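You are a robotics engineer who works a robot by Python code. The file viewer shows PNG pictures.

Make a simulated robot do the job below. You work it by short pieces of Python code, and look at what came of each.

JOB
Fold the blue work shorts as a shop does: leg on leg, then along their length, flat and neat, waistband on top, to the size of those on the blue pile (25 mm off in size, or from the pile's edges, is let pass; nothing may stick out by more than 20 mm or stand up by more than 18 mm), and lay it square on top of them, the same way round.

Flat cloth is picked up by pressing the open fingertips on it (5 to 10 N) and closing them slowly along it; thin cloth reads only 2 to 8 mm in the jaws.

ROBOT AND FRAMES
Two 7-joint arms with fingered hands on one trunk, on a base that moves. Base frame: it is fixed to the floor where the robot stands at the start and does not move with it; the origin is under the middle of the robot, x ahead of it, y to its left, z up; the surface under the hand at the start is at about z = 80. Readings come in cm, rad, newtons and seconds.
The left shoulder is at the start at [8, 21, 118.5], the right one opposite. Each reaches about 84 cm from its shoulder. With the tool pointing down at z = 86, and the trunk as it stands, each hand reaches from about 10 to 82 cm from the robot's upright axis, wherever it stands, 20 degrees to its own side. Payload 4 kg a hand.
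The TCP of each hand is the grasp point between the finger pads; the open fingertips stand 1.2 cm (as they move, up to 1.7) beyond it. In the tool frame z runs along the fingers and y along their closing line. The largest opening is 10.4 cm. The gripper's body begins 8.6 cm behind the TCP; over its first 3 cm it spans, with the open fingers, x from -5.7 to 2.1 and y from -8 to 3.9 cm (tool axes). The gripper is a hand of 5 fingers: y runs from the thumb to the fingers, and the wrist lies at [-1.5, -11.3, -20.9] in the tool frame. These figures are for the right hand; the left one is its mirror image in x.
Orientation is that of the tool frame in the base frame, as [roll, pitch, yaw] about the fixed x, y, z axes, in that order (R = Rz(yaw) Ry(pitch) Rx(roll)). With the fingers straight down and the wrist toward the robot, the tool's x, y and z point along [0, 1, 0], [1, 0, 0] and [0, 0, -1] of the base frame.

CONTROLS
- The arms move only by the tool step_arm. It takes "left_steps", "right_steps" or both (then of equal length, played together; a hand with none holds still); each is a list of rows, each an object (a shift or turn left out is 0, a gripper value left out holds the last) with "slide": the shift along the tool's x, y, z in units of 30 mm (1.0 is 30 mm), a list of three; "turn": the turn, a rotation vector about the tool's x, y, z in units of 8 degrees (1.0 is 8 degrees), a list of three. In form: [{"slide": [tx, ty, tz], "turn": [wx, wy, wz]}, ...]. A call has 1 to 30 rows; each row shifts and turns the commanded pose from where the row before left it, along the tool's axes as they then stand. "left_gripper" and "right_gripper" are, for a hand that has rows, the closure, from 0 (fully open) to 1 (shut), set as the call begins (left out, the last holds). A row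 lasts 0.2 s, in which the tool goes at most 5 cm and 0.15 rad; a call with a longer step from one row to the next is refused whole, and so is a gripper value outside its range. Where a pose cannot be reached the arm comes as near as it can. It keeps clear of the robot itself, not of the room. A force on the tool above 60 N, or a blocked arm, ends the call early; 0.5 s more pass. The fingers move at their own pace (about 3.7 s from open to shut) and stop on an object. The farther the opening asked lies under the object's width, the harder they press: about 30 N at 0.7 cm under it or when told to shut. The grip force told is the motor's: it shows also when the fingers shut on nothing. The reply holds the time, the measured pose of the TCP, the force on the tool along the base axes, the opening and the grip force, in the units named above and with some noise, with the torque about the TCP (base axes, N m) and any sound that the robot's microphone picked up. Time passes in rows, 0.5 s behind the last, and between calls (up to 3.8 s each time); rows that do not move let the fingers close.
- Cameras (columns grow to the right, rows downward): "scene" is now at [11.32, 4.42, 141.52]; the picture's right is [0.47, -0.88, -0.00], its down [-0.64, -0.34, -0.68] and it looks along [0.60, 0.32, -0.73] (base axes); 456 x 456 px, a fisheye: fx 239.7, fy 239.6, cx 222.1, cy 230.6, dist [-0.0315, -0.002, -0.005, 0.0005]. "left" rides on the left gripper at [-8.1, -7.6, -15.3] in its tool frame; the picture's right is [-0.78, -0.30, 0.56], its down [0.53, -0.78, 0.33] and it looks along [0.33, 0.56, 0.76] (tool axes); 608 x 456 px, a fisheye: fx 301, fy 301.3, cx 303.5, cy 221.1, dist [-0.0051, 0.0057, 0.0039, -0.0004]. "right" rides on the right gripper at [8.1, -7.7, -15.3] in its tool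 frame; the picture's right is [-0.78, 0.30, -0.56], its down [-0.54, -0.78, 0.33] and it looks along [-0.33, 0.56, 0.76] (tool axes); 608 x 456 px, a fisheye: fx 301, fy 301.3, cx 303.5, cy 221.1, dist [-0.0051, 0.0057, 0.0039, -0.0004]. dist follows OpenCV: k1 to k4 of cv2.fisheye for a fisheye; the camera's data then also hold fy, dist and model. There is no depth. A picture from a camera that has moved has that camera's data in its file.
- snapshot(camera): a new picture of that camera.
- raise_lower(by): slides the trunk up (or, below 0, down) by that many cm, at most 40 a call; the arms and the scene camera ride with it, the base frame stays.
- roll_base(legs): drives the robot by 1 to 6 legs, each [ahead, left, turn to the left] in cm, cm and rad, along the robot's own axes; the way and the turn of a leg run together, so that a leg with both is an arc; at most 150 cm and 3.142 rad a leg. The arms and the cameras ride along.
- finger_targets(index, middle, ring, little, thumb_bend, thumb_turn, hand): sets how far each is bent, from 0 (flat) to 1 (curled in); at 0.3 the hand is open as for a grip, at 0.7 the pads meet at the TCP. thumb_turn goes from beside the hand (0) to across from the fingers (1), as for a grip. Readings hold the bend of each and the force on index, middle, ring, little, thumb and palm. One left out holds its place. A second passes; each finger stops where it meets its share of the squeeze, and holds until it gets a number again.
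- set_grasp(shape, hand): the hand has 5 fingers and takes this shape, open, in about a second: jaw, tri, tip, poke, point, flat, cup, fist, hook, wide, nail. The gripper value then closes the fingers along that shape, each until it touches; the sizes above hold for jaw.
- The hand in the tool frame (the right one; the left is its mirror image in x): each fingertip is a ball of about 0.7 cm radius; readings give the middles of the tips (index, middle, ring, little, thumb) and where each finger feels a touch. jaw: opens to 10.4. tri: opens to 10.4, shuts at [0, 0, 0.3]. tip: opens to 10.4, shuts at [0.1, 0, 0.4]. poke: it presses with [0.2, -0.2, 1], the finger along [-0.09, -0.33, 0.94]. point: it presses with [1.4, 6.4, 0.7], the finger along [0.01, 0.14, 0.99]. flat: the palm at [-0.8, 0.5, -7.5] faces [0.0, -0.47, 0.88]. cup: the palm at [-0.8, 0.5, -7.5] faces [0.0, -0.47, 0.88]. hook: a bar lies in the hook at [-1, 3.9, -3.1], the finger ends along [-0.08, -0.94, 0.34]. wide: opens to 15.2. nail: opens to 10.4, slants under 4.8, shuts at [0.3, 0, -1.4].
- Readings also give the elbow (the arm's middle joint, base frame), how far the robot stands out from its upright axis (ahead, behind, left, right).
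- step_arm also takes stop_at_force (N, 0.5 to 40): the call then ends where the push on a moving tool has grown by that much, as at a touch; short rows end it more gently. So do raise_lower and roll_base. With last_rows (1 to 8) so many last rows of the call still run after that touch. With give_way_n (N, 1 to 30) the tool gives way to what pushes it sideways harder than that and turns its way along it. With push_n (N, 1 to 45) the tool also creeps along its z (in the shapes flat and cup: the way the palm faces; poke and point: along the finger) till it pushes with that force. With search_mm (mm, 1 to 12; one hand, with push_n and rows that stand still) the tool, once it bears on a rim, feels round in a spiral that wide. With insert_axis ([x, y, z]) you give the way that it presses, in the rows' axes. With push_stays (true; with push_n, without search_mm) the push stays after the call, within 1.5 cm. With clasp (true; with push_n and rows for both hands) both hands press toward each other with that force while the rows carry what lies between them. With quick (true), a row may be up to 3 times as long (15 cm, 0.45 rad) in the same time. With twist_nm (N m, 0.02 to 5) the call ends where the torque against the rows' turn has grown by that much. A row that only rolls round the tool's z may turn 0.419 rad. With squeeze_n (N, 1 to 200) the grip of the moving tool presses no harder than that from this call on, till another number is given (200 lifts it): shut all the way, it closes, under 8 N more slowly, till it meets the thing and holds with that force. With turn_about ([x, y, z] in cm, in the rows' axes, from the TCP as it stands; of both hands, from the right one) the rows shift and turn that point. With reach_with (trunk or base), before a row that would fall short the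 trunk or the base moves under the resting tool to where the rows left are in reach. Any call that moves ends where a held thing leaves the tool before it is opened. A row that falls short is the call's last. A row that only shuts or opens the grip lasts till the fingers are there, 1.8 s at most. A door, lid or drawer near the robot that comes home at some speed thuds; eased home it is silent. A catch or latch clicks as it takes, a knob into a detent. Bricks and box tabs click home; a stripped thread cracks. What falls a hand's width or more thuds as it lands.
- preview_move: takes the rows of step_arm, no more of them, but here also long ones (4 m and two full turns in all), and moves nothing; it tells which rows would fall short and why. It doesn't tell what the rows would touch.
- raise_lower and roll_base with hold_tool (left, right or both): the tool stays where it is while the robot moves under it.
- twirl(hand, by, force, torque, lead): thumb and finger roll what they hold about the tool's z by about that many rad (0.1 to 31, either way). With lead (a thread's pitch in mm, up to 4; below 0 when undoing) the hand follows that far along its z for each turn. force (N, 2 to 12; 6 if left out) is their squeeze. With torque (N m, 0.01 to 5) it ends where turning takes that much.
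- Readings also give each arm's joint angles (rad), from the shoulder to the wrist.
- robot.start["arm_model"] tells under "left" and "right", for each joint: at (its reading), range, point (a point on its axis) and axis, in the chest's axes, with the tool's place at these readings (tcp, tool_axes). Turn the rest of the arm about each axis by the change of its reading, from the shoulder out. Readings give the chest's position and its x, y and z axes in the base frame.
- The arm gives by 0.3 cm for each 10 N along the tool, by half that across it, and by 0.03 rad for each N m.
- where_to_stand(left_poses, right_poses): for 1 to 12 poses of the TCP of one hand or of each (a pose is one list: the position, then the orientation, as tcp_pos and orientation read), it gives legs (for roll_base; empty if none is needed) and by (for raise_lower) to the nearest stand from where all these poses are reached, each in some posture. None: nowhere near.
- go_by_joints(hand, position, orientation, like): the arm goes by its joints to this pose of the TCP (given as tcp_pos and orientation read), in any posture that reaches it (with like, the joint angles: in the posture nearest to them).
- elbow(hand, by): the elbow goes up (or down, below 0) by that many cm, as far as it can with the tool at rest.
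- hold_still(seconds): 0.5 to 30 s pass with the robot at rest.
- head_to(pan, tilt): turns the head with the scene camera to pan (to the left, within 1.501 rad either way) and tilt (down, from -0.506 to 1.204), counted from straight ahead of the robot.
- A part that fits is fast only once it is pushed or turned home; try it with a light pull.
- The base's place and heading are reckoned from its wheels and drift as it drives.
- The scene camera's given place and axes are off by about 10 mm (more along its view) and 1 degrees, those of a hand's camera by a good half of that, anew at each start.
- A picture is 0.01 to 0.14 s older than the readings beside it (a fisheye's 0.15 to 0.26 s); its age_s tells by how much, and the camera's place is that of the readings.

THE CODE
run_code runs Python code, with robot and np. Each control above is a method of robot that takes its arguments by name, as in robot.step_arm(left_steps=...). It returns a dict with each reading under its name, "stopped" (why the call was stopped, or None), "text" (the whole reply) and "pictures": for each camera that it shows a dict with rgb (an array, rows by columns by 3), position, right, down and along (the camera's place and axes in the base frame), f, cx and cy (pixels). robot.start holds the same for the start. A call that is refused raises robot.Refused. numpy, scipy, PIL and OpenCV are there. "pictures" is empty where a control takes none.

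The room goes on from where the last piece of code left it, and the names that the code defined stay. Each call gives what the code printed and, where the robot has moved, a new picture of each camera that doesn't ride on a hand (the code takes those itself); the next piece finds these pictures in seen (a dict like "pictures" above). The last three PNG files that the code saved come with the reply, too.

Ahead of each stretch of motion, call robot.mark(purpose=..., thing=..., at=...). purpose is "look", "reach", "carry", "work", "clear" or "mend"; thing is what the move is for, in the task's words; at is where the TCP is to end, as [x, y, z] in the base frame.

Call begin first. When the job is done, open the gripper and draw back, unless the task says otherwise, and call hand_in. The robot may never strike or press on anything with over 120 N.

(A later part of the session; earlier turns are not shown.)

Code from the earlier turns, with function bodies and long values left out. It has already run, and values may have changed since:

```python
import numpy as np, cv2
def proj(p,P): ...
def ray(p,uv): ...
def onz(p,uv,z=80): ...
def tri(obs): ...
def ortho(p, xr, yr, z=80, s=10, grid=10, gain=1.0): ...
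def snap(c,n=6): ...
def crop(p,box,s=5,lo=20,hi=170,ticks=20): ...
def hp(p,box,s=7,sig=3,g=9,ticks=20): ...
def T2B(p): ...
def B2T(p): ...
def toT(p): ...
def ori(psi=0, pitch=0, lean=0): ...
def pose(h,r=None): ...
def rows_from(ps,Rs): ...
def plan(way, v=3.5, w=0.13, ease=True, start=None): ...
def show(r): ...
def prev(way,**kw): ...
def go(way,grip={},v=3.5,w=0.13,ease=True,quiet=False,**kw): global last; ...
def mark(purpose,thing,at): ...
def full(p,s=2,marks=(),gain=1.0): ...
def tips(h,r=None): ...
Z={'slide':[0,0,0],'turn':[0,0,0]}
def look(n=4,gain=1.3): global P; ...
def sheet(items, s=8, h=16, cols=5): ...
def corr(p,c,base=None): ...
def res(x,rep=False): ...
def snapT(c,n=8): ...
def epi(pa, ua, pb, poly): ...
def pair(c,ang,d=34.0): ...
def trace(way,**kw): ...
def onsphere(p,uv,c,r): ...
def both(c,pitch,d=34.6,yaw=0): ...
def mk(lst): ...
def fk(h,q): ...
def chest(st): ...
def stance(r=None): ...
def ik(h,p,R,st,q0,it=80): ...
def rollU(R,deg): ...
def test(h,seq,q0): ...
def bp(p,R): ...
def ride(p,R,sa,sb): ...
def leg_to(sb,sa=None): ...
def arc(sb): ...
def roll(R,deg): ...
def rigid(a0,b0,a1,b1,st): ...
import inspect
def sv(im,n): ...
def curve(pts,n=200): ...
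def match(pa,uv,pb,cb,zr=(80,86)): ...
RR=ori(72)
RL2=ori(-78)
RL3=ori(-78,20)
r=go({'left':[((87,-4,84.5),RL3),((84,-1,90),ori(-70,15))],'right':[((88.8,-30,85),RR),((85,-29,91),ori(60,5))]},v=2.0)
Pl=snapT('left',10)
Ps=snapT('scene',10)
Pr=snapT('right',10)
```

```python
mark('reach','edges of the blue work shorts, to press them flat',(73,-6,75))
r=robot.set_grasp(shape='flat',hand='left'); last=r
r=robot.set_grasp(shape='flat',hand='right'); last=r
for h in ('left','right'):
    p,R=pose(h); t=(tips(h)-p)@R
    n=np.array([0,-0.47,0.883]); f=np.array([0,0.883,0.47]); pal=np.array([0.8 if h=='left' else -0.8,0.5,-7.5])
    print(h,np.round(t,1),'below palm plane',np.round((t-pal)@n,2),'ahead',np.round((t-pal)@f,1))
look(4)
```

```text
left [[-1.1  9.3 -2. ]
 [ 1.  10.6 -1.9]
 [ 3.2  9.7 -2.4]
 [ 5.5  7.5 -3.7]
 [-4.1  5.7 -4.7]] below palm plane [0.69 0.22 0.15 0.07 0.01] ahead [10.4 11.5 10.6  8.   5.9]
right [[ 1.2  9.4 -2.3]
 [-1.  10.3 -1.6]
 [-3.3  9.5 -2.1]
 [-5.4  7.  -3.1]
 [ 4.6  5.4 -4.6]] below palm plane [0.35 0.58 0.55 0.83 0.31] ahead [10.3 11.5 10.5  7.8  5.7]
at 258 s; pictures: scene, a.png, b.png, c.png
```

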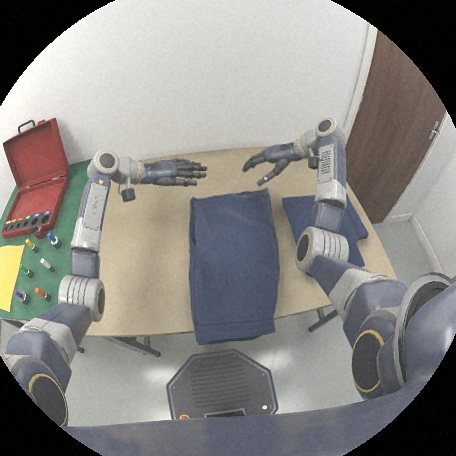

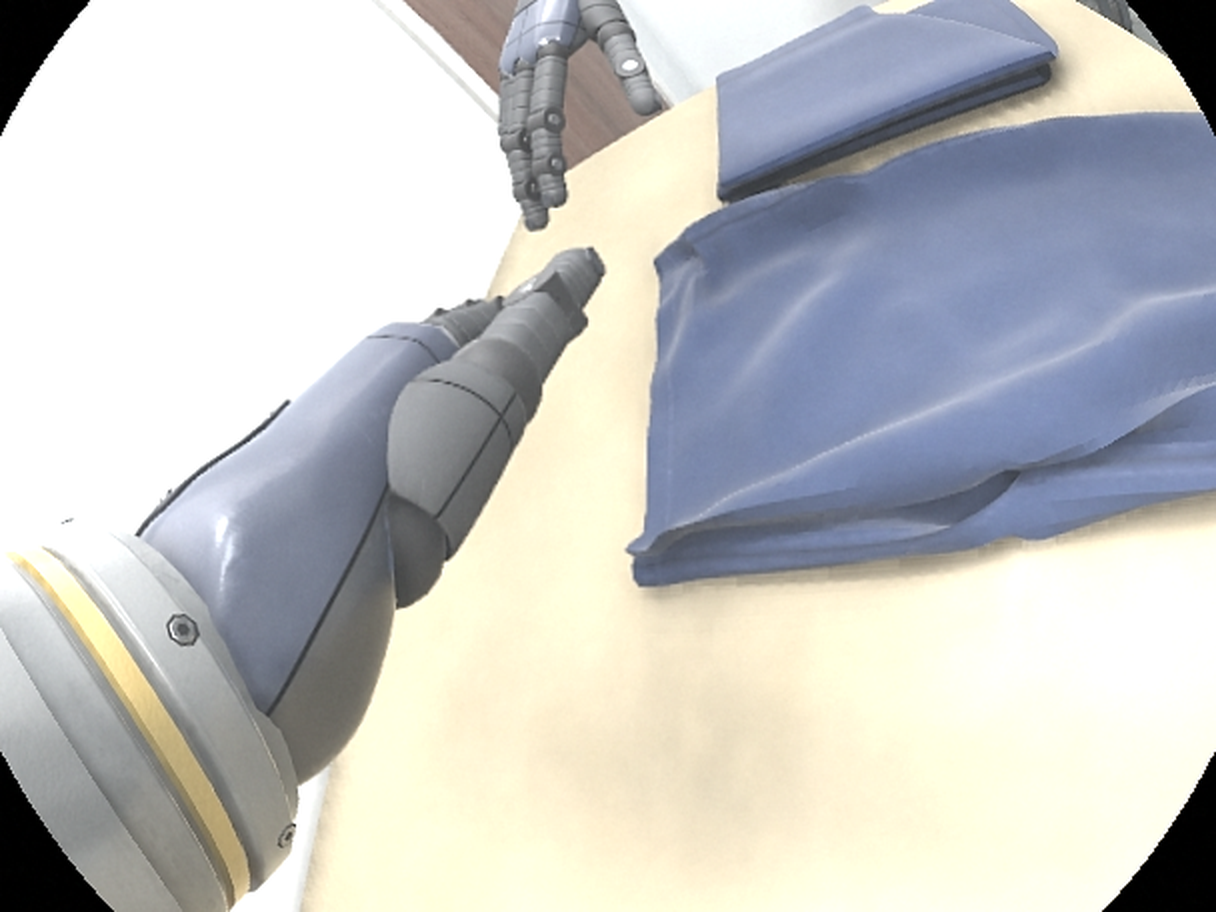

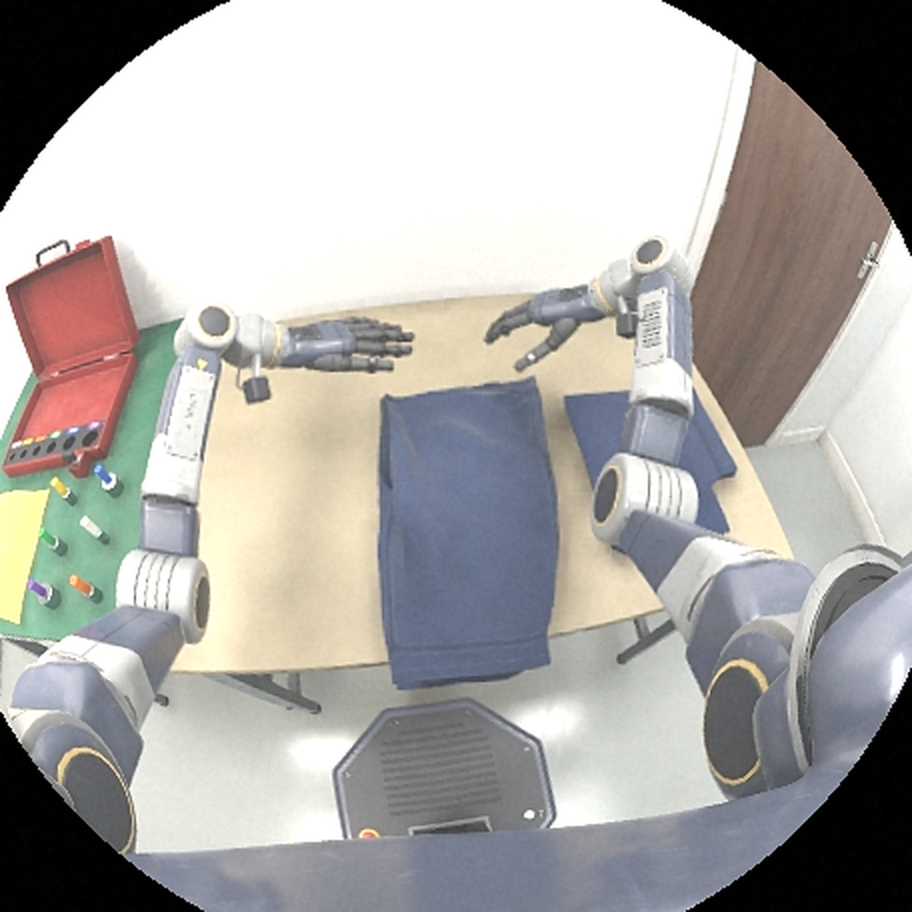

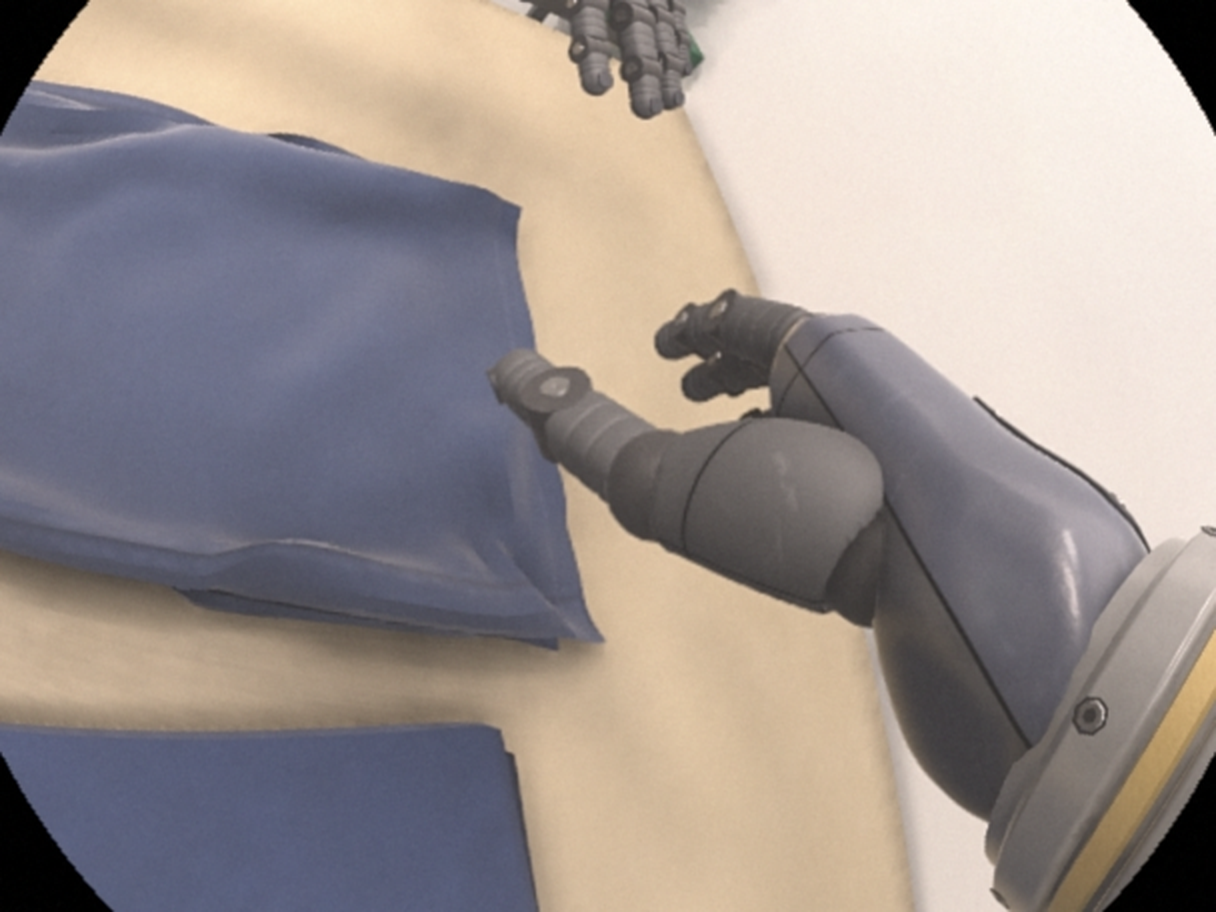

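```python
def palm(h,p,psi,tilt=4,lean=0):
    R=ori(psi,28.1-tilt,lean); pal=np.array([0.8 if h=='left' else -0.8,0.5,-7.5])
    return (np.array(p,float)-R@pal,R)
def palm_now(h):
    p,R=pose(h); return p+R@np.array([0.8 if h=='left' else -0.8,0.5,-7.5])
print(palm_now('left'),palm_now('right'))
way={'left':[palm('left',(75,-2,94),-40,10),palm('left',(68,-4.2,88),-15),palm('left',(68,-4.2,82.5),-15)],
     'right':[palm('right',(77,-27.5,95),25,12),palm('right',(72,-26.3,88),-4),palm('right',(72,-26.3,82.5),-4)]}
prev(way)
for h in way:
    q0=last[h+'_joint angles']
    try: test(h,[(p,R,stance()) for p,R in way[h]],q0)
    except Exception as e: print(e)
```

```text
[84.43208264  0.6727273  97.44296088] [ 85.59175564 -29.60689252  98.54498696]
12 rows: every row is in reach
left fingertips at the last pose, as now bent (base frame): [[75.0, 20.9, 81.0], [76.0, 23.2, 81.4], [74.8, 25.3, 81.6], [71.9, 27.2, 81.8], [71.1, 17.4, 82.0]]
right fingertips at the last pose, as now bent (base frame): [[85.9, 7.7, 81.4], [87.5, 5.9, 81.1], [87.2, 3.5, 81.2], [85.4, 0.6, 81.1], [80.4, 9.5, 81.8]]
left [76. -4. 87.] (np.float64(23.46180581990799), np.float64(-4.02179905874617), np.float64(0.11617089204977799), np.float64(118.3)) err 0.0 0.00 q [-0.3  0.3 -0.   1.7 -2.7  1.1  2.7] elb [38. 15. 89.] wr(rob) [ 40.  12. -15.] cam(rob) [ 38.   2. -19.]
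left [70. -6. 81.] (np.float64(23.46180581990799), np.float64(-4.02179905874617), np.float64(0.11617089204977799), np.float64(118.3)) err 0.1 0.00 q [ 1.5 -1.1 -1.   1.8 -2.8  0.6  1.6] elb [ 27. -10. 106.] wr(rob) [ 29.   5. -23.] cam(rob) [ 32.  -6. -26.]
left [70. -6. 75.] (np.float64(23.46180581990799), np.float64(-4.02179905874617), np.float64(0.11617089204977799), np.float64(118.3)) err 0.0 0.00 q [ 1.4 -1.  -1.   1.6 -2.7  0.5  1.6] elb [ 26.  -8. 102.] wr(rob) [ 29.   5. -28.] cam(rob) [ 32.  -6. -32.]
right [ 78. -26.  88.] (np.float64(23.46180581990799), np.float64(-4.02179905874617), np.float64(0.11617089204977799), np.float64(118.3)) err 0.0 0.00 q [ 0.1  0.3  0.2  1.7  0.5 -1.3 -0.7] elb [ 39. -25.  89.] wr(rob) [ 40. -31. -14.] cam(rob) [ 41. -20. -18.]
right [ 75. -26.  81.] (np.float64(23.46180581990799), np.float64(-4.02179905874617), np.float64(0.11617089204977799), np.float64(118.3)) err 0.0 0.00 q [-0.1 -0.1  0.1  1.8 -0.1 -0.7  0.1] elb [ 26. -25.  89.] wr(rob) [ 32. -22. -23.] cam(rob) [ 39. -13. -26.]
right [ 75. -26.  75.] (np.float64(23.46180581990799), np.float64(-4.02179905874617), np.float64(0.11617089204977799), np.float64(118.3)) err 0.0 0.00 q [-0.1 -0.1  0.1  1.7 -0.1 -0.5  0.1] elb [ 26. -26.  89.] wr(rob) [ 32. -22. -28.] cam(rob) [ 39. -13. -32.]
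at 258 s; pictures: scene
```

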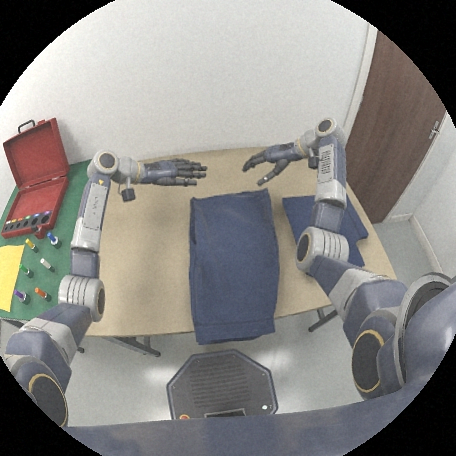

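```python
way={'left':[palm('left',(75,-2,94),-40,10),palm('left',(68,-4.2,87),-15)],
     'right':[palm('right',(77,-27.5,95),25,12),palm('right',(72,-26.3,87),-4)]}
r=go(way)
look(3)
```

```text
left T [70.25 -5.67 79.9 ] y [ 0.88 -0.24  0.41] z [ 0.39 -0.1  -0.91] F [-0.6 -0.5 -1.5] w 0.0 gf 0.0 ff [0.1, 0.1, 0.0, 0.0, 0.0, 0.0] elb [ 58.  26. 110.]
right T [ 74.65 -25.65  79.92] y [ 0.91 -0.06  0.41] z [ 0.4  -0.03 -0.91] F [ 1.8 -1.7  1.1] w 0.0 gf 0.2 ff [0.0, 0.1, 0.1, 0.1, 0.0, 0.1] elb [ 26. -26.  89.]
t 263.4 stopped None chest [ 23.3  -4.  118.3]
["left joints allow a turn about the tool's z of: [6.109, -2.094]", "right joints allow a turn about the tool's z of: [4.014, 0.0]"]
at 263 s; pictures: scene, a.png, b.png, c.png
```

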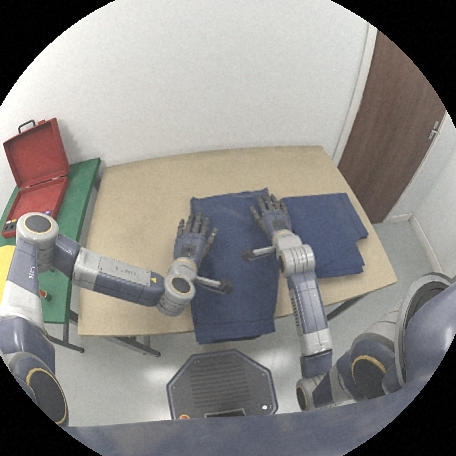

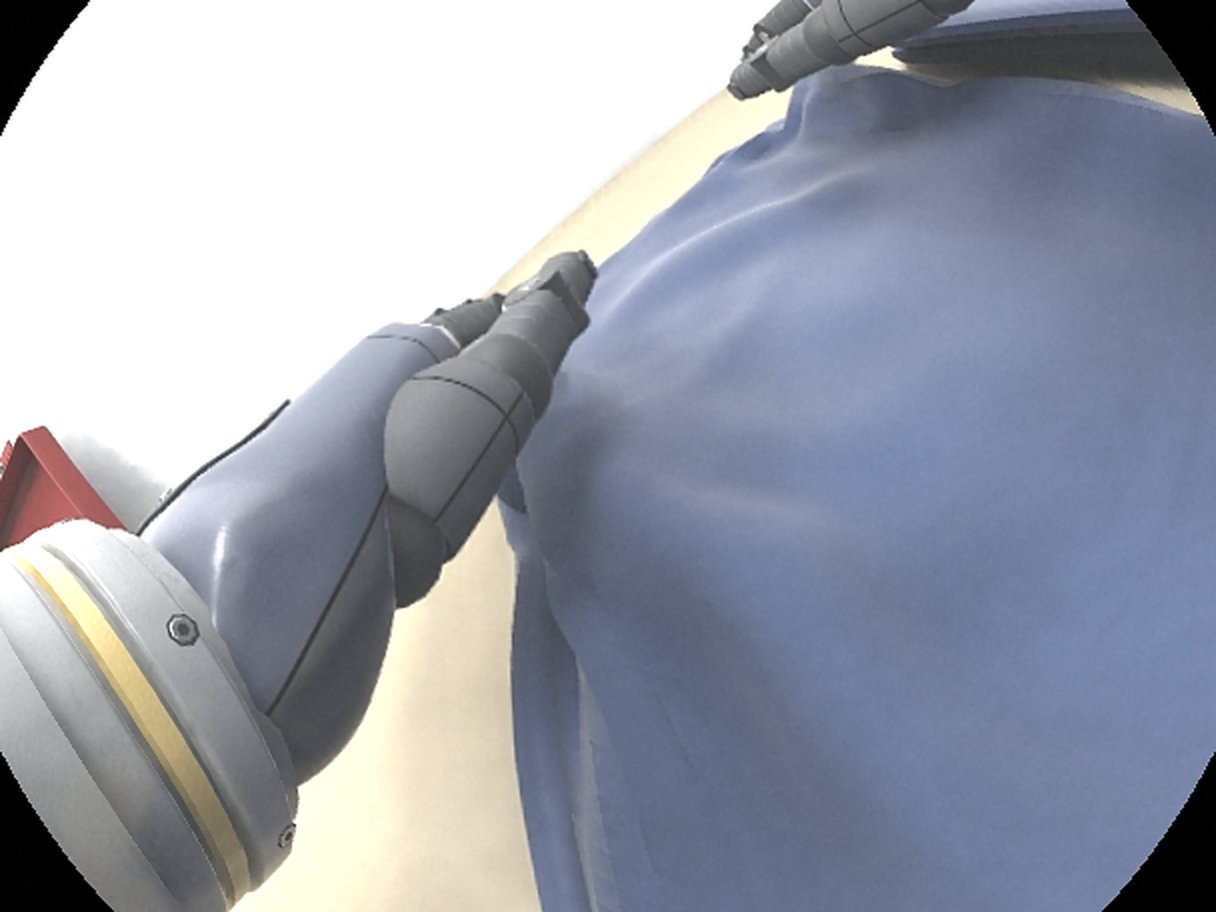

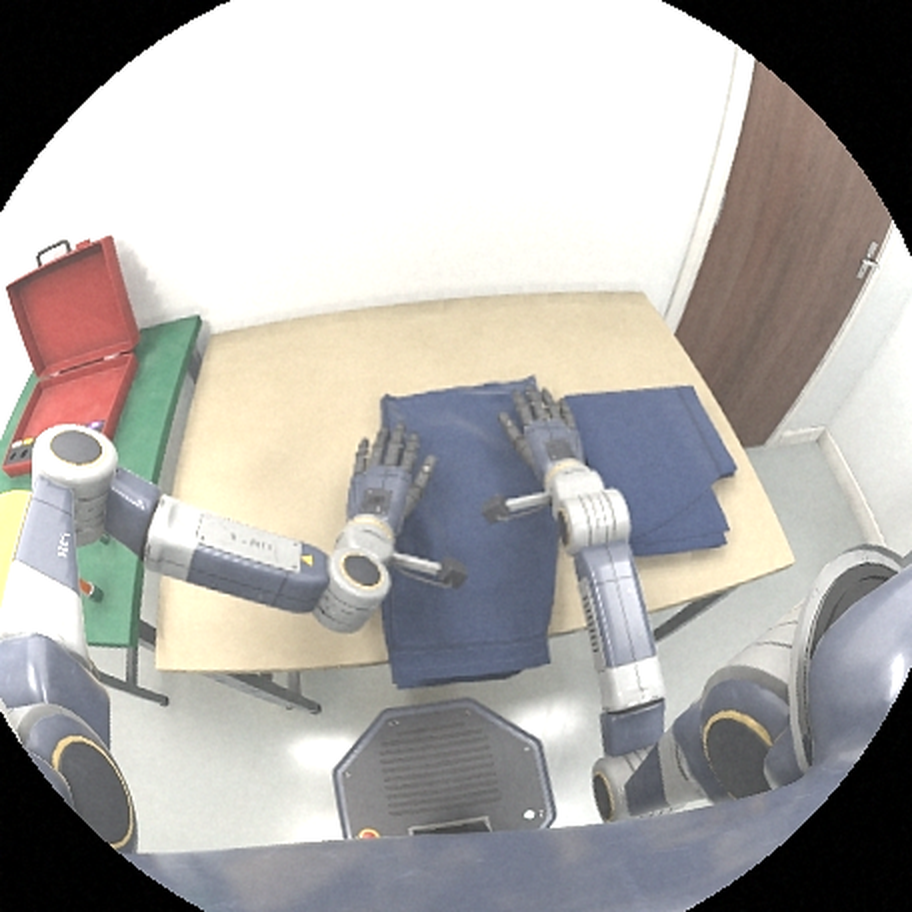

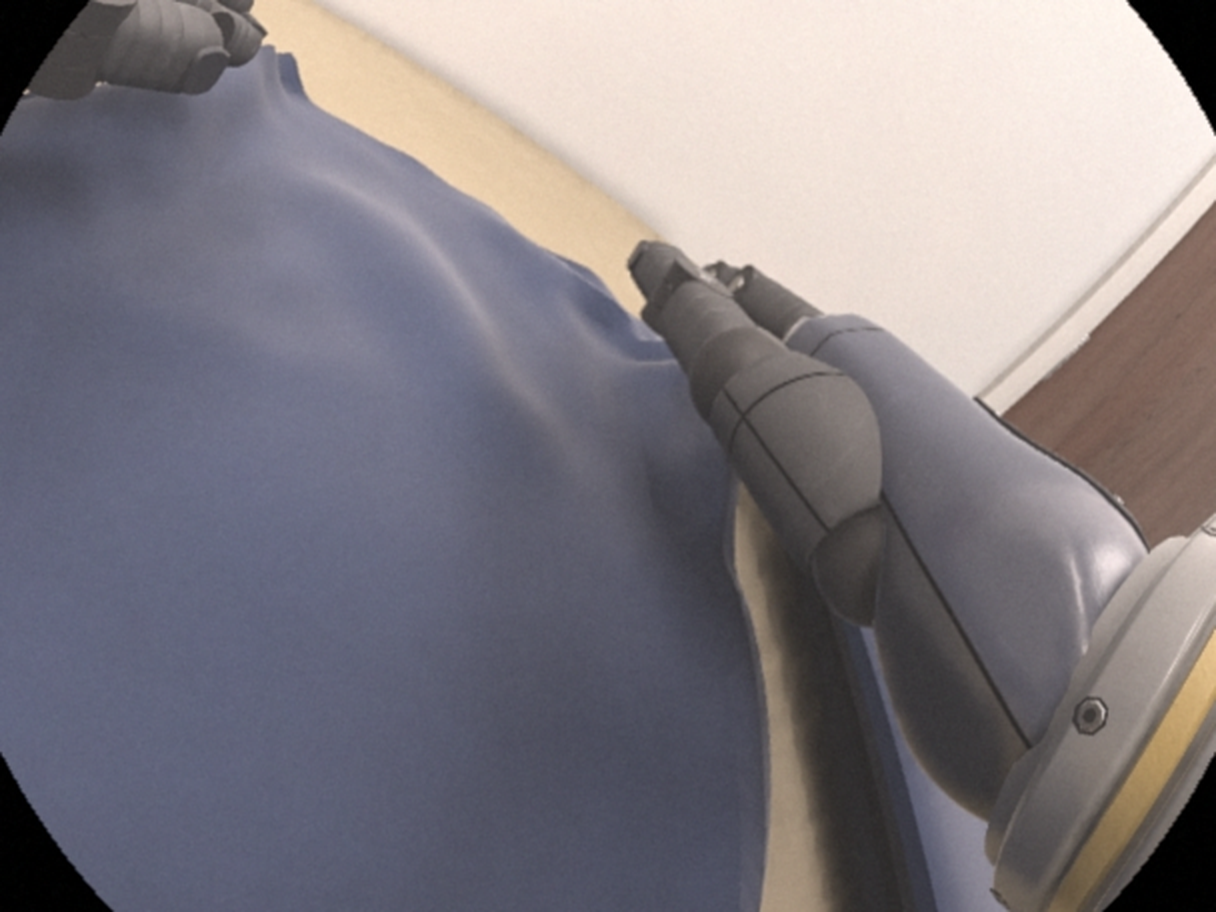

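```python
mark('work','edges of the blue work shorts, pressed flat',(70,-5.7,75.3))
way={'left':[palm('left',(68,-4.2,82.0),-15,2)],'right':[palm('right',(72,-26.3,82.0),-4,2)]}
r=go(way,v=0.8,stop_at_force=10)
print(palm_now('left'),palm_now('right'))
r=robot.step_arm(left_steps=[Z]*6,right_steps=[Z]*6,push_n=18); last=r; show(r)
print(palm_now('left'),palm_now('right'),tips('left')[:,2],tips('right')[:,2])
look(2)
```

```text
left T [70.58 -5.8  75.14] y [ 0.86 -0.23  0.44] z [ 0.43 -0.11 -0.9 ] F [-0.1  0.   1.4] w 0.0 gf 0.1 ff [0.0, 0.1, 0.1, 0.0, 0.0, 0.0] elb [ 57.  25. 105.]
right T [ 74.93 -25.7   75.13] y [ 0.9  -0.07  0.44] z [ 0.44 -0.03 -0.9 ] F [1.7 0.5 3. ] w 0.0 gf 0.1 ff [0.0, 0.0, 0.0, 0.0, 0.0, 0.1] elb [ 25. -26.  89.]
t 265.9 stopped None chest [ 23.2  -4.  118.3]
["left joints allow a turn about the tool's z of: [1.396, -2.443]", "right joints allow a turn about the tool's z of: [0.0, 0.0]"]
[67.99366795 -4.29195121 82.0822449 ] [ 72.02478261 -26.29879228  82.08338655]
left T [70.5  -5.83 74.36] y [ 0.86 -0.23  0.45] z [ 0.43 -0.12 -0.89] F [-0.2 -1.1 15.5] w 9.59 gf 0.0 ff [0.0, 0.0, 0.0, 0.1, 0.0, 0.0] elb [ 56.  25. 105.]
right T [ 75.03 -25.61  74.43] y [ 0.89 -0.07  0.46] z [ 0.46 -0.02 -0.89] F [ 2.  -2.1 17.5] w 9.59 gf 0.1 ff [0.1, 0.0, 0.1, 0.1, 0.0, 0.1] elb [ 25. -26.  89.]
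t 267.8 stopped None chest [ 22.9  -4.  118.3]
["left joints allow a turn about the tool's z of: [1.222, -2.443]", "right joints allow a turn about the tool's z of: [0.0, 0.0]"]
[67.88152661 -4.2616312  81.27536448] [ 71.98948505 -26.26193855  81.32036291] [81.13640027 81.03285145 80.98041745 81.00591602 81.25487289] [81.05333356 81.06757693 81.07450513 81.04145558 81.28008758]
at 268 s; pictures: scene, a.png, b.png, c.png
```

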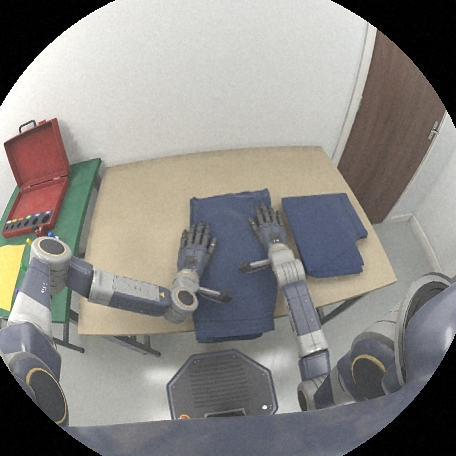

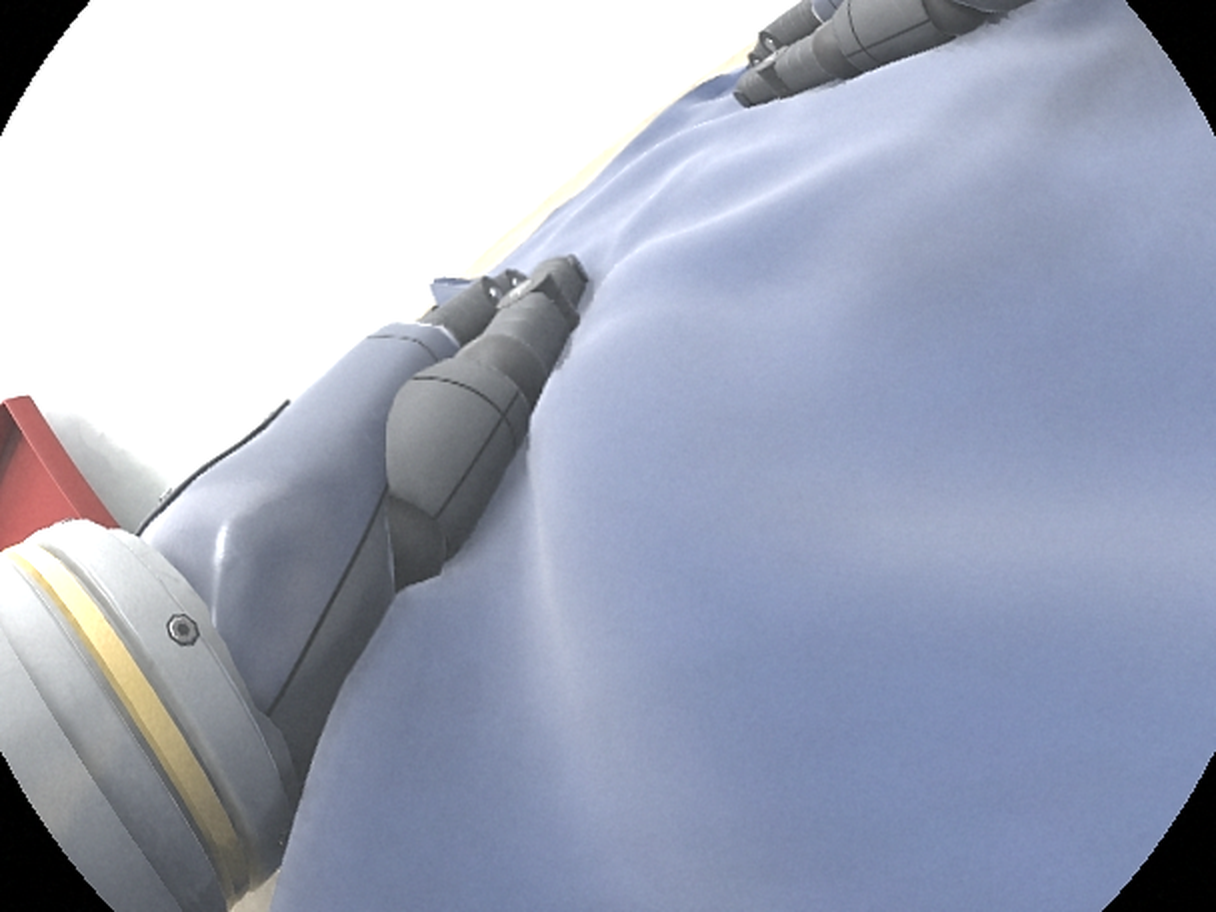

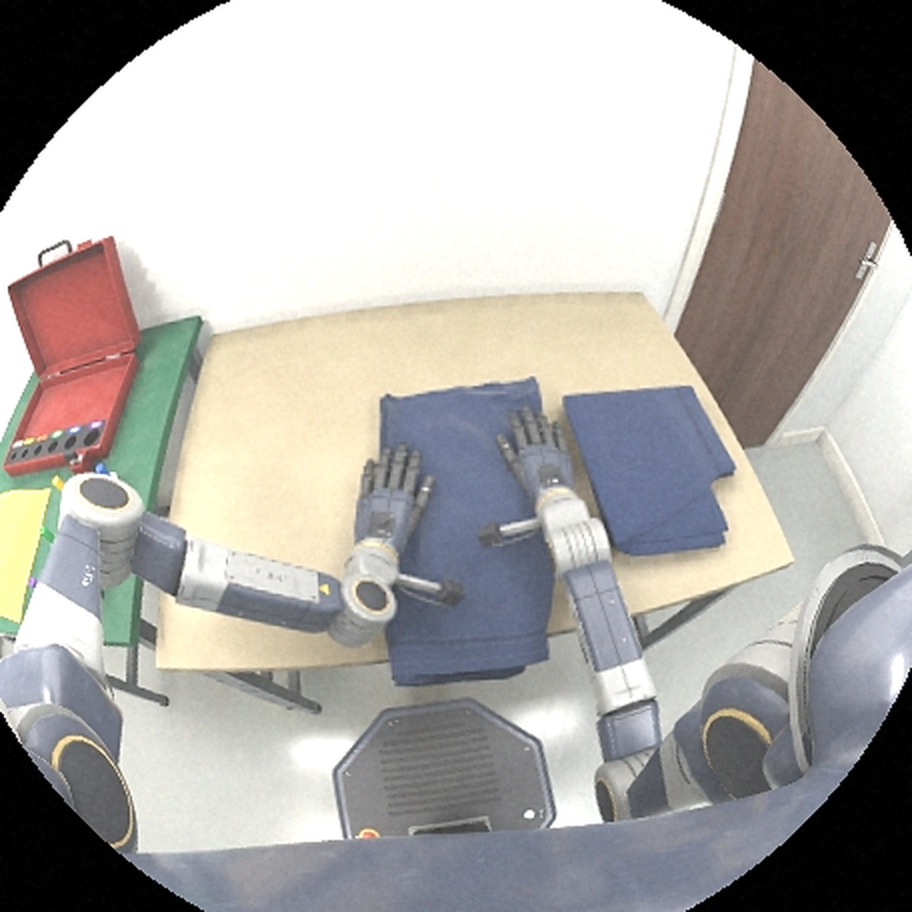

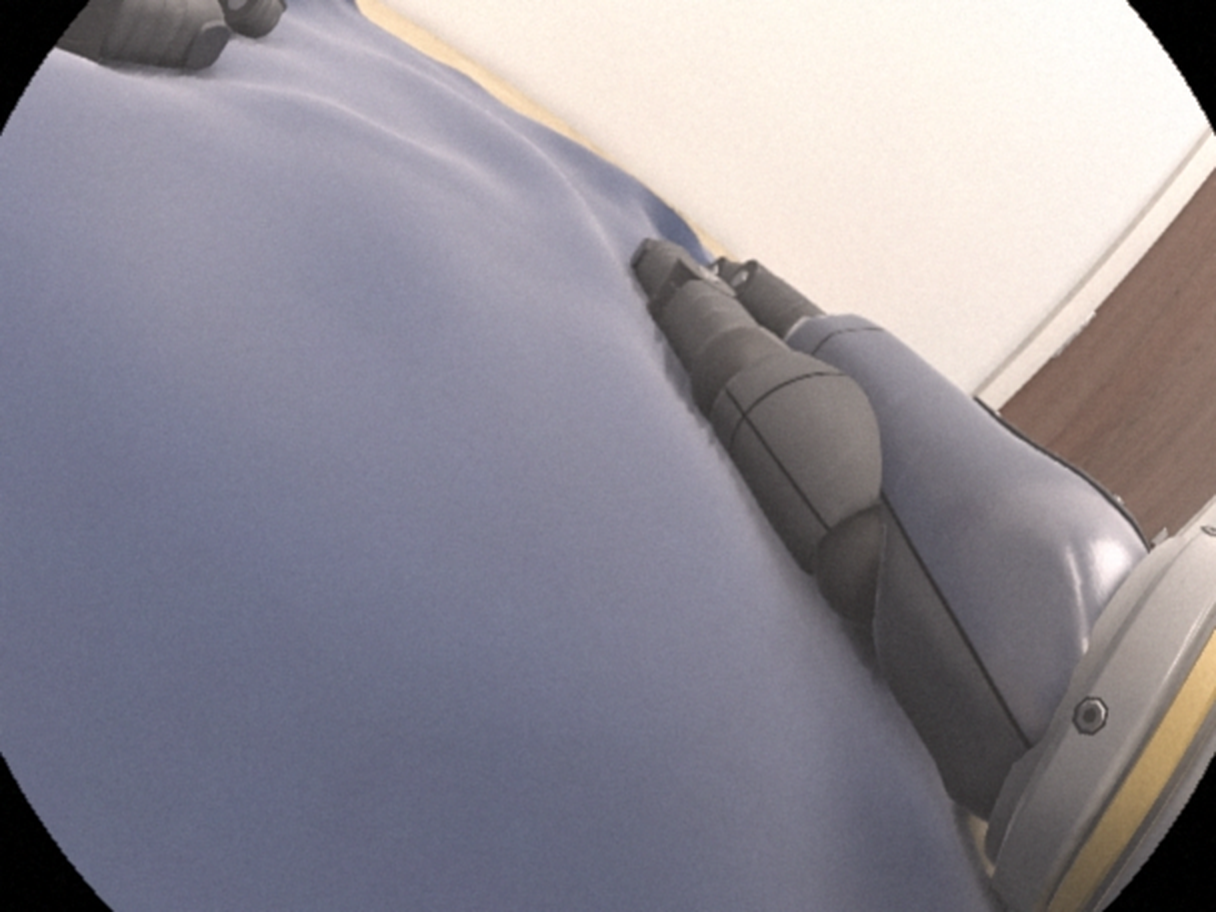

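```python
mark('clear','edges of the blue work shorts',(70.2,-5.7,80))
way={'left':[palm('left',(68,-4.2,87),-15)],'right':[palm('right',(72,-26.3,87),-4)]}
r=go(way,v=1.5)
look(3)
```

```text
left T [70.36 -5.56 79.  ] y [ 0.88 -0.24  0.4 ] z [ 0.39 -0.1  -0.92] F [-1.2 -0.4 -0.8] w 0.0 gf 0.1 ff [0.0, 0.1, 0.0, 0.0, 0.0, 0.0] elb [ 57.  27. 108.]
right T [ 74.59 -25.7   79.03] y [ 0.92 -0.06  0.39] z [ 0.39 -0.04 -0.92] F [1.2 0.3 2.2] w 0.0 gf 0.0 ff [0.1, 0.1, 0.1, 0.0, 0.1, 0.0] elb [ 26. -26.  89.]
t 270.6 stopped None chest [ 23.3  -4.  118.2]
["left joints allow a turn about the tool's z of: [5.934, -2.269]", "right joints allow a turn about the tool's z of: [4.014, 0.0]"]
at 271 s; pictures: scene, a.png, b.png, c.png
```

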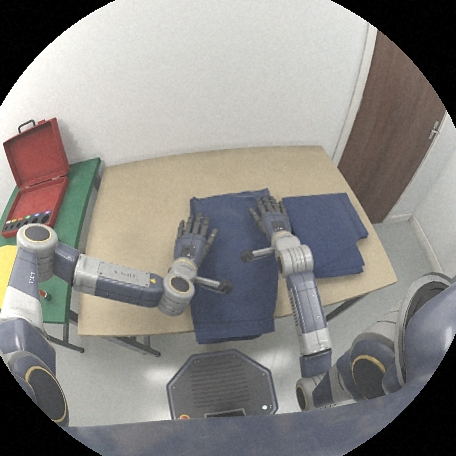

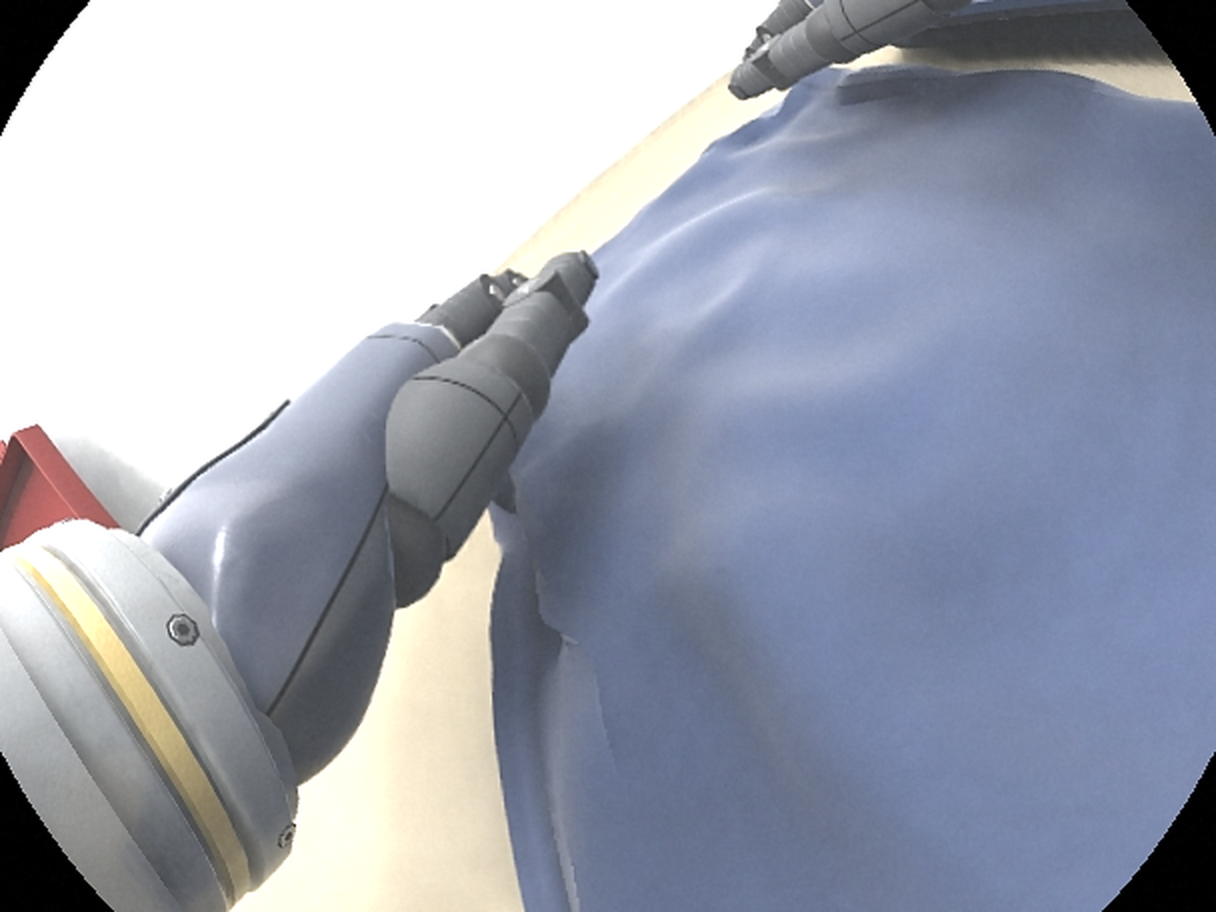

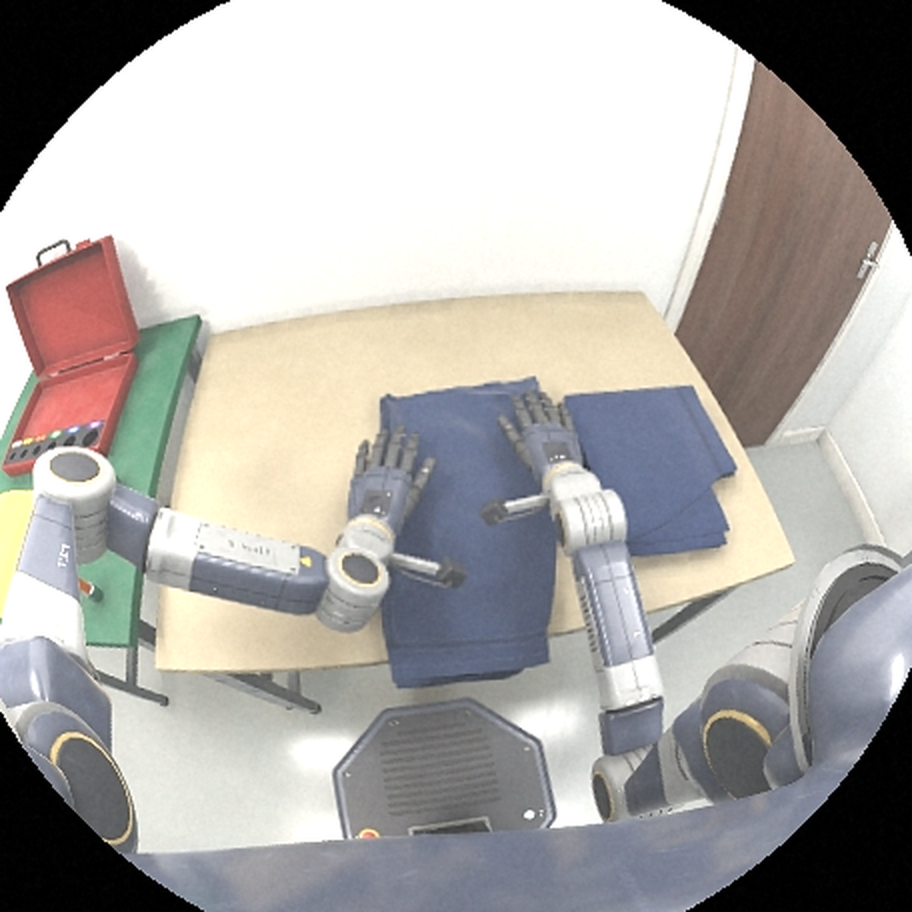

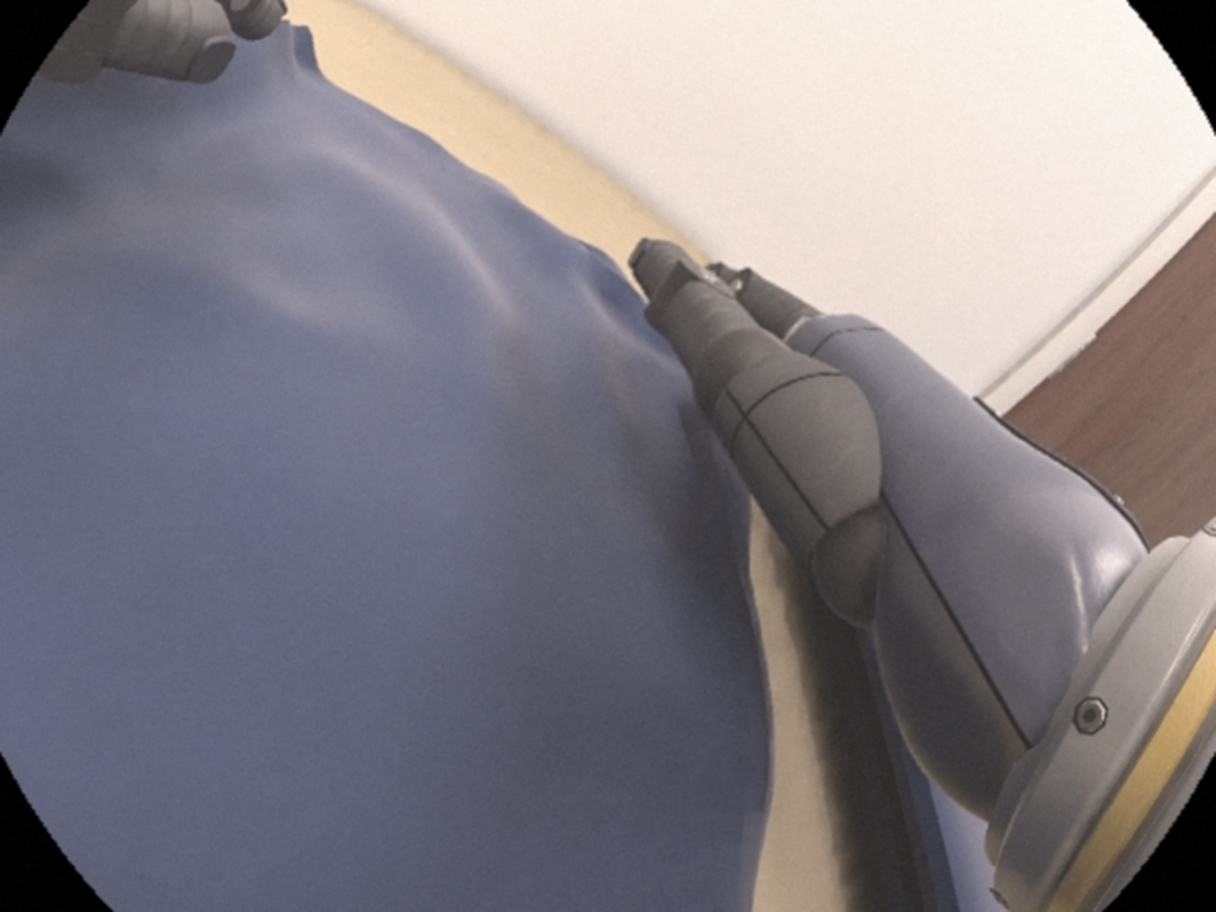

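```python
am=robot.start['arm_model']
for h in ('left','right'):
    print(h,np.round(last[h+'_joint angles'],2))
    js=am[h]['joints'] if 'joints' in am[h] else am[h]
    print(js if not isinstance(js,list) else [j['range'] for j in js])
print(last['trunk travel left (down, up)'],last['stands out'])
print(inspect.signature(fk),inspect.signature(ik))
import dis
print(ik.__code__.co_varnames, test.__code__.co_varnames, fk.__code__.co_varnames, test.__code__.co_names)
print(np.round(ori(0,0,17),2), np.round(ori(0,70,17),2))
```

```text
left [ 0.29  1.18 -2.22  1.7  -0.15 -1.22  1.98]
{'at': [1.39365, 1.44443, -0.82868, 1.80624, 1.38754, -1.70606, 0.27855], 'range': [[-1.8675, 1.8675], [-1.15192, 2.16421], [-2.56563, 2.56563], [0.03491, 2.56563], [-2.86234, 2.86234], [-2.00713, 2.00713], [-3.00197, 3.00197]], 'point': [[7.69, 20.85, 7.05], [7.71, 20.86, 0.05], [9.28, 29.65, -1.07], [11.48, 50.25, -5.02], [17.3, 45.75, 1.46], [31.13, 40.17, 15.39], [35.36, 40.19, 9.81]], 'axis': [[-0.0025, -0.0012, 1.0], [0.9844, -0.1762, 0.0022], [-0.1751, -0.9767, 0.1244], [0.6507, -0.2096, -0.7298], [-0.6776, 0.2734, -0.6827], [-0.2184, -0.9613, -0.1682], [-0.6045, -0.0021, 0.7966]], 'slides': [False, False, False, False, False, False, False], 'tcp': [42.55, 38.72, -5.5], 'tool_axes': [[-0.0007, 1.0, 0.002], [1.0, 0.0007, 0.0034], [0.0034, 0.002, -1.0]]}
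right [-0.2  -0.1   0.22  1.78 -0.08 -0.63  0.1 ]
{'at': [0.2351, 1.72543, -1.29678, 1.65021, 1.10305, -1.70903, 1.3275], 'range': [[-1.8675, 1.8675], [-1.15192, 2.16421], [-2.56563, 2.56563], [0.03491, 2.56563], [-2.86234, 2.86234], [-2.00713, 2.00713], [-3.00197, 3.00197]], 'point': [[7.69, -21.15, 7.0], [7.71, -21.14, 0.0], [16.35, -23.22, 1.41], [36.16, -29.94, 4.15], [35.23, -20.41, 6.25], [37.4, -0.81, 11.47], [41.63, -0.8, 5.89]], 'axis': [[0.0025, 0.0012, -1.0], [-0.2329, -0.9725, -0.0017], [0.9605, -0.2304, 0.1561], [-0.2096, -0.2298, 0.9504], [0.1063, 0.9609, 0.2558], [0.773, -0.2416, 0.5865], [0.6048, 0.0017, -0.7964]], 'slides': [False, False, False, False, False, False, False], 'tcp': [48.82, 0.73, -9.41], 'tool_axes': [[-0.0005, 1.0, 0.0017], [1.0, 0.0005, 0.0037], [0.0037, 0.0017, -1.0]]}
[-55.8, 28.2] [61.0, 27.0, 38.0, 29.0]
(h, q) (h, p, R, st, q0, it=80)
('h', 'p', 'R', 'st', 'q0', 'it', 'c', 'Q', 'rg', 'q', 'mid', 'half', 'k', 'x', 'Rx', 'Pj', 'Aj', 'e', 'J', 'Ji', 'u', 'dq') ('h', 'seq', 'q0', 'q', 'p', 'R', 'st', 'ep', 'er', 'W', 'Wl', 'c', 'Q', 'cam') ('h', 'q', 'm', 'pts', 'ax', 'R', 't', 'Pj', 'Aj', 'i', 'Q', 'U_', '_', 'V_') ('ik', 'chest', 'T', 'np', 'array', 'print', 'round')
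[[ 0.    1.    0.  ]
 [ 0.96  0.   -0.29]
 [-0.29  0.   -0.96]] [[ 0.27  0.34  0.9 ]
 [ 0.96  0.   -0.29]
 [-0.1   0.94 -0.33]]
at 271 s; pictures: none, as the robot has not moved
```

```python
qn=np.array([-0.1,-0.1,0.1,1.7,-0.1,-0.5,0.1])
def HP(h,U,z,pitch,lean=17,VL=-4.0,VR=-17.8,psi=0):
    return ((U,VL if h=='left' else VR,z),ori(psi,pitch,lean if h=='left' else -lean))
for cz in (118,126):
    print('chest',cz)
    S1=(-12,-11,0,cz); S2=(0,-11,0,cz)
    seq=[(45.3,81,65,S1),(41,95,50,S1),(36,106,40,S1),(48,104,35,S2),(56,96,20,S2),(63,89,5,S2),(69,83,-5,S2)]
    test('right',[(*HP('right',U,z,pt),S) for U,z,pt,S in seq],qn)
```

```text
chest 118
right [ 45. -18.  81.] (-12, -11, 0, 118) err 0.0 0.00 q [-0.1  0.  -0.2  1.2  0.   0.6  0.1] elb [ -5. -33.  88.] wr(rob) [ 35. -14. -39.] cam(rob) [ 39.  -4. -37.]
right [ 41. -18.  95.] (-12, -11, 0, 118) err 0.0 0.00 q [ 0.1 -0.1 -0.3  1.9 -0.1 -0.3  0.3] elb [ -8. -32.  88.] wr(rob) [ 31. -14. -19.] cam(rob) [ 35.  -4. -18.]
right [ 36. -18. 106.] (-12, -11, 0, 118) err 0.0 0.00 q [ 0.   0.2 -0.4  2.3 -0.1 -1.2  0.4] elb [  0. -33.  88.] wr(rob) [ 27. -14.  -4.] cam(rob) [31. -4. -4.]
right [ 48. -18. 104.] (0, -11, 0, 118) err 0.0 0.00 q [ 0.   0.2 -0.4  2.3 -0.1 -1.2  0.4] elb [ 13. -33.  88.] wr(rob) [ 27. -14.  -4.] cam(rob) [32. -4. -4.]
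right [ 56. -18.  96.] (0, -11, 0, 118) err 0.0 0.00 q [ 0.1  0.4 -0.3  1.9  0.1 -1.2  0.4] elb [ 18. -33.  90.] wr(rob) [ 39. -14.  -7.] cam(rob) [43. -4. -9.]
right [ 63. -18.  89.] (0, -11, 0, 118) err 0.0 0.00 q [ 0.1  0.7 -0.3  1.4  0.3 -1.2  0.4] elb [ 25. -34.  93.] wr(rob) [ 50. -14. -10.] cam(rob) [ 54.  -4. -13.]
right [ 69. -18.  83.] (0, -11, 0, 118) err 0.0 0.00 q [ 0.   0.9 -0.3  0.8  0.4 -1.1  0.3] elb [ 31. -33.  99.] wr(rob) [ 59. -14. -15.] cam(rob) [ 63.  -4. -17.]
chest 126
right [ 45. -18.  81.] (-12, -11, 0, 126) err 0.0 0.00 q [-0.1  0.2 -0.2  0.7  0.1  0.9  0.1] elb [ -1. -32.  96.] wr(rob) [ 35. -14. -47.] cam(rob) [ 39.  -4. -45.]
right [ 41. -18.  95.] (-12, -11, 0, 126) err 0.0 0.00 q [ 0.1 -0.1 -0.3  1.7  0.  -0.   0.1] elb [-10. -32.  97.] wr(rob) [ 31. -14. -27.] cam(rob) [ 35.  -4. -26.]
right [ 36. -18. 106.] (-12, -11, 0, 126) err 0.0 0.00 q [ 0.2 -0.1 -0.5  2.2 -0.1 -0.8  0.3] elb [ -9. -32.  96.] wr(rob) [ 27. -14. -12.] cam(rob) [ 31.  -4. -12.]
right [ 48. -18. 104.] (0, -11, 0, 126) err 0.0 0.00 q [ 0.2 -0.1 -0.5  2.2 -0.1 -0.8  0.3] elb [  4. -32.  96.] wr(rob) [ 27. -14. -12.] cam(rob) [ 32.  -4. -12.]
right [ 56. -18.  96.] (0, -11, 0, 126) err 0.0 0.00 q [ 0.2  0.3 -0.5  1.8  0.1 -1.   0.4] elb [ 14. -34.  97.] wr(rob) [ 39. -14. -15.] cam(rob) [ 43.  -4. -17.]
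right [ 63. -18.  89.] (0, -11, 0, 126) err 0.0 0.00 q [ 0.2  0.6 -0.5  1.2  0.3 -1.   0.4] elb [ 23. -35. 100.] wr(rob) [ 50. -14. -18.] cam(rob) [ 54.  -4. -21.]
right [ 69. -18.  83.] (0, -11, 0, 126) err 0.0 0.00 q [ 0.   0.9 -0.5  0.5  0.5 -0.8  0.3] elb [ 30. -33. 106.] wr(rob) [ 59. -14. -23.] cam(rob) [ 63.  -4. -25.]
at 271 s; pictures: none, as the robot has not moved
```

```python
mark('reach','waistband of the blue work shorts',(45.3,-4,81))
st=stance(); S1=(-10,-11,0,118.3)
def rel(h,U,z,pitch,S,**k):
    p,R=HP(h,U,z,pitch,**k); return ride(np.array(p,float),R,S,st)
way={'left':[rel('left',40,91,52,S1,VL=-3)],'right':[rel('right',40,91,52,S1,VR=-19)]}
print(way['left'][0][0],way['right'][0][0])
prev(way)
```

```text
[73.28214886  4.10241236 90.93      ] [ 73.31458987 -11.89755476  90.93      ]
6 rows: every row is in reach
left fingertips at the last pose, as now bent (base frame): [[70.1, 32.3, 100.1], [70.7, 34.8, 100.2], [69.5, 36.7, 99.4], [66.8, 38.3, 98.0], [66.4, 28.6, 98.8]]
right fingertips at the last pose, as now bent (base frame): [[75.9, 18.2, 100.1], [78.0, 17.0, 100.1], [78.6, 14.8, 99.4], [77.8, 11.9, 98.0], [70.7, 18.4, 98.8]]
at 271 s; pictures: scene
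```

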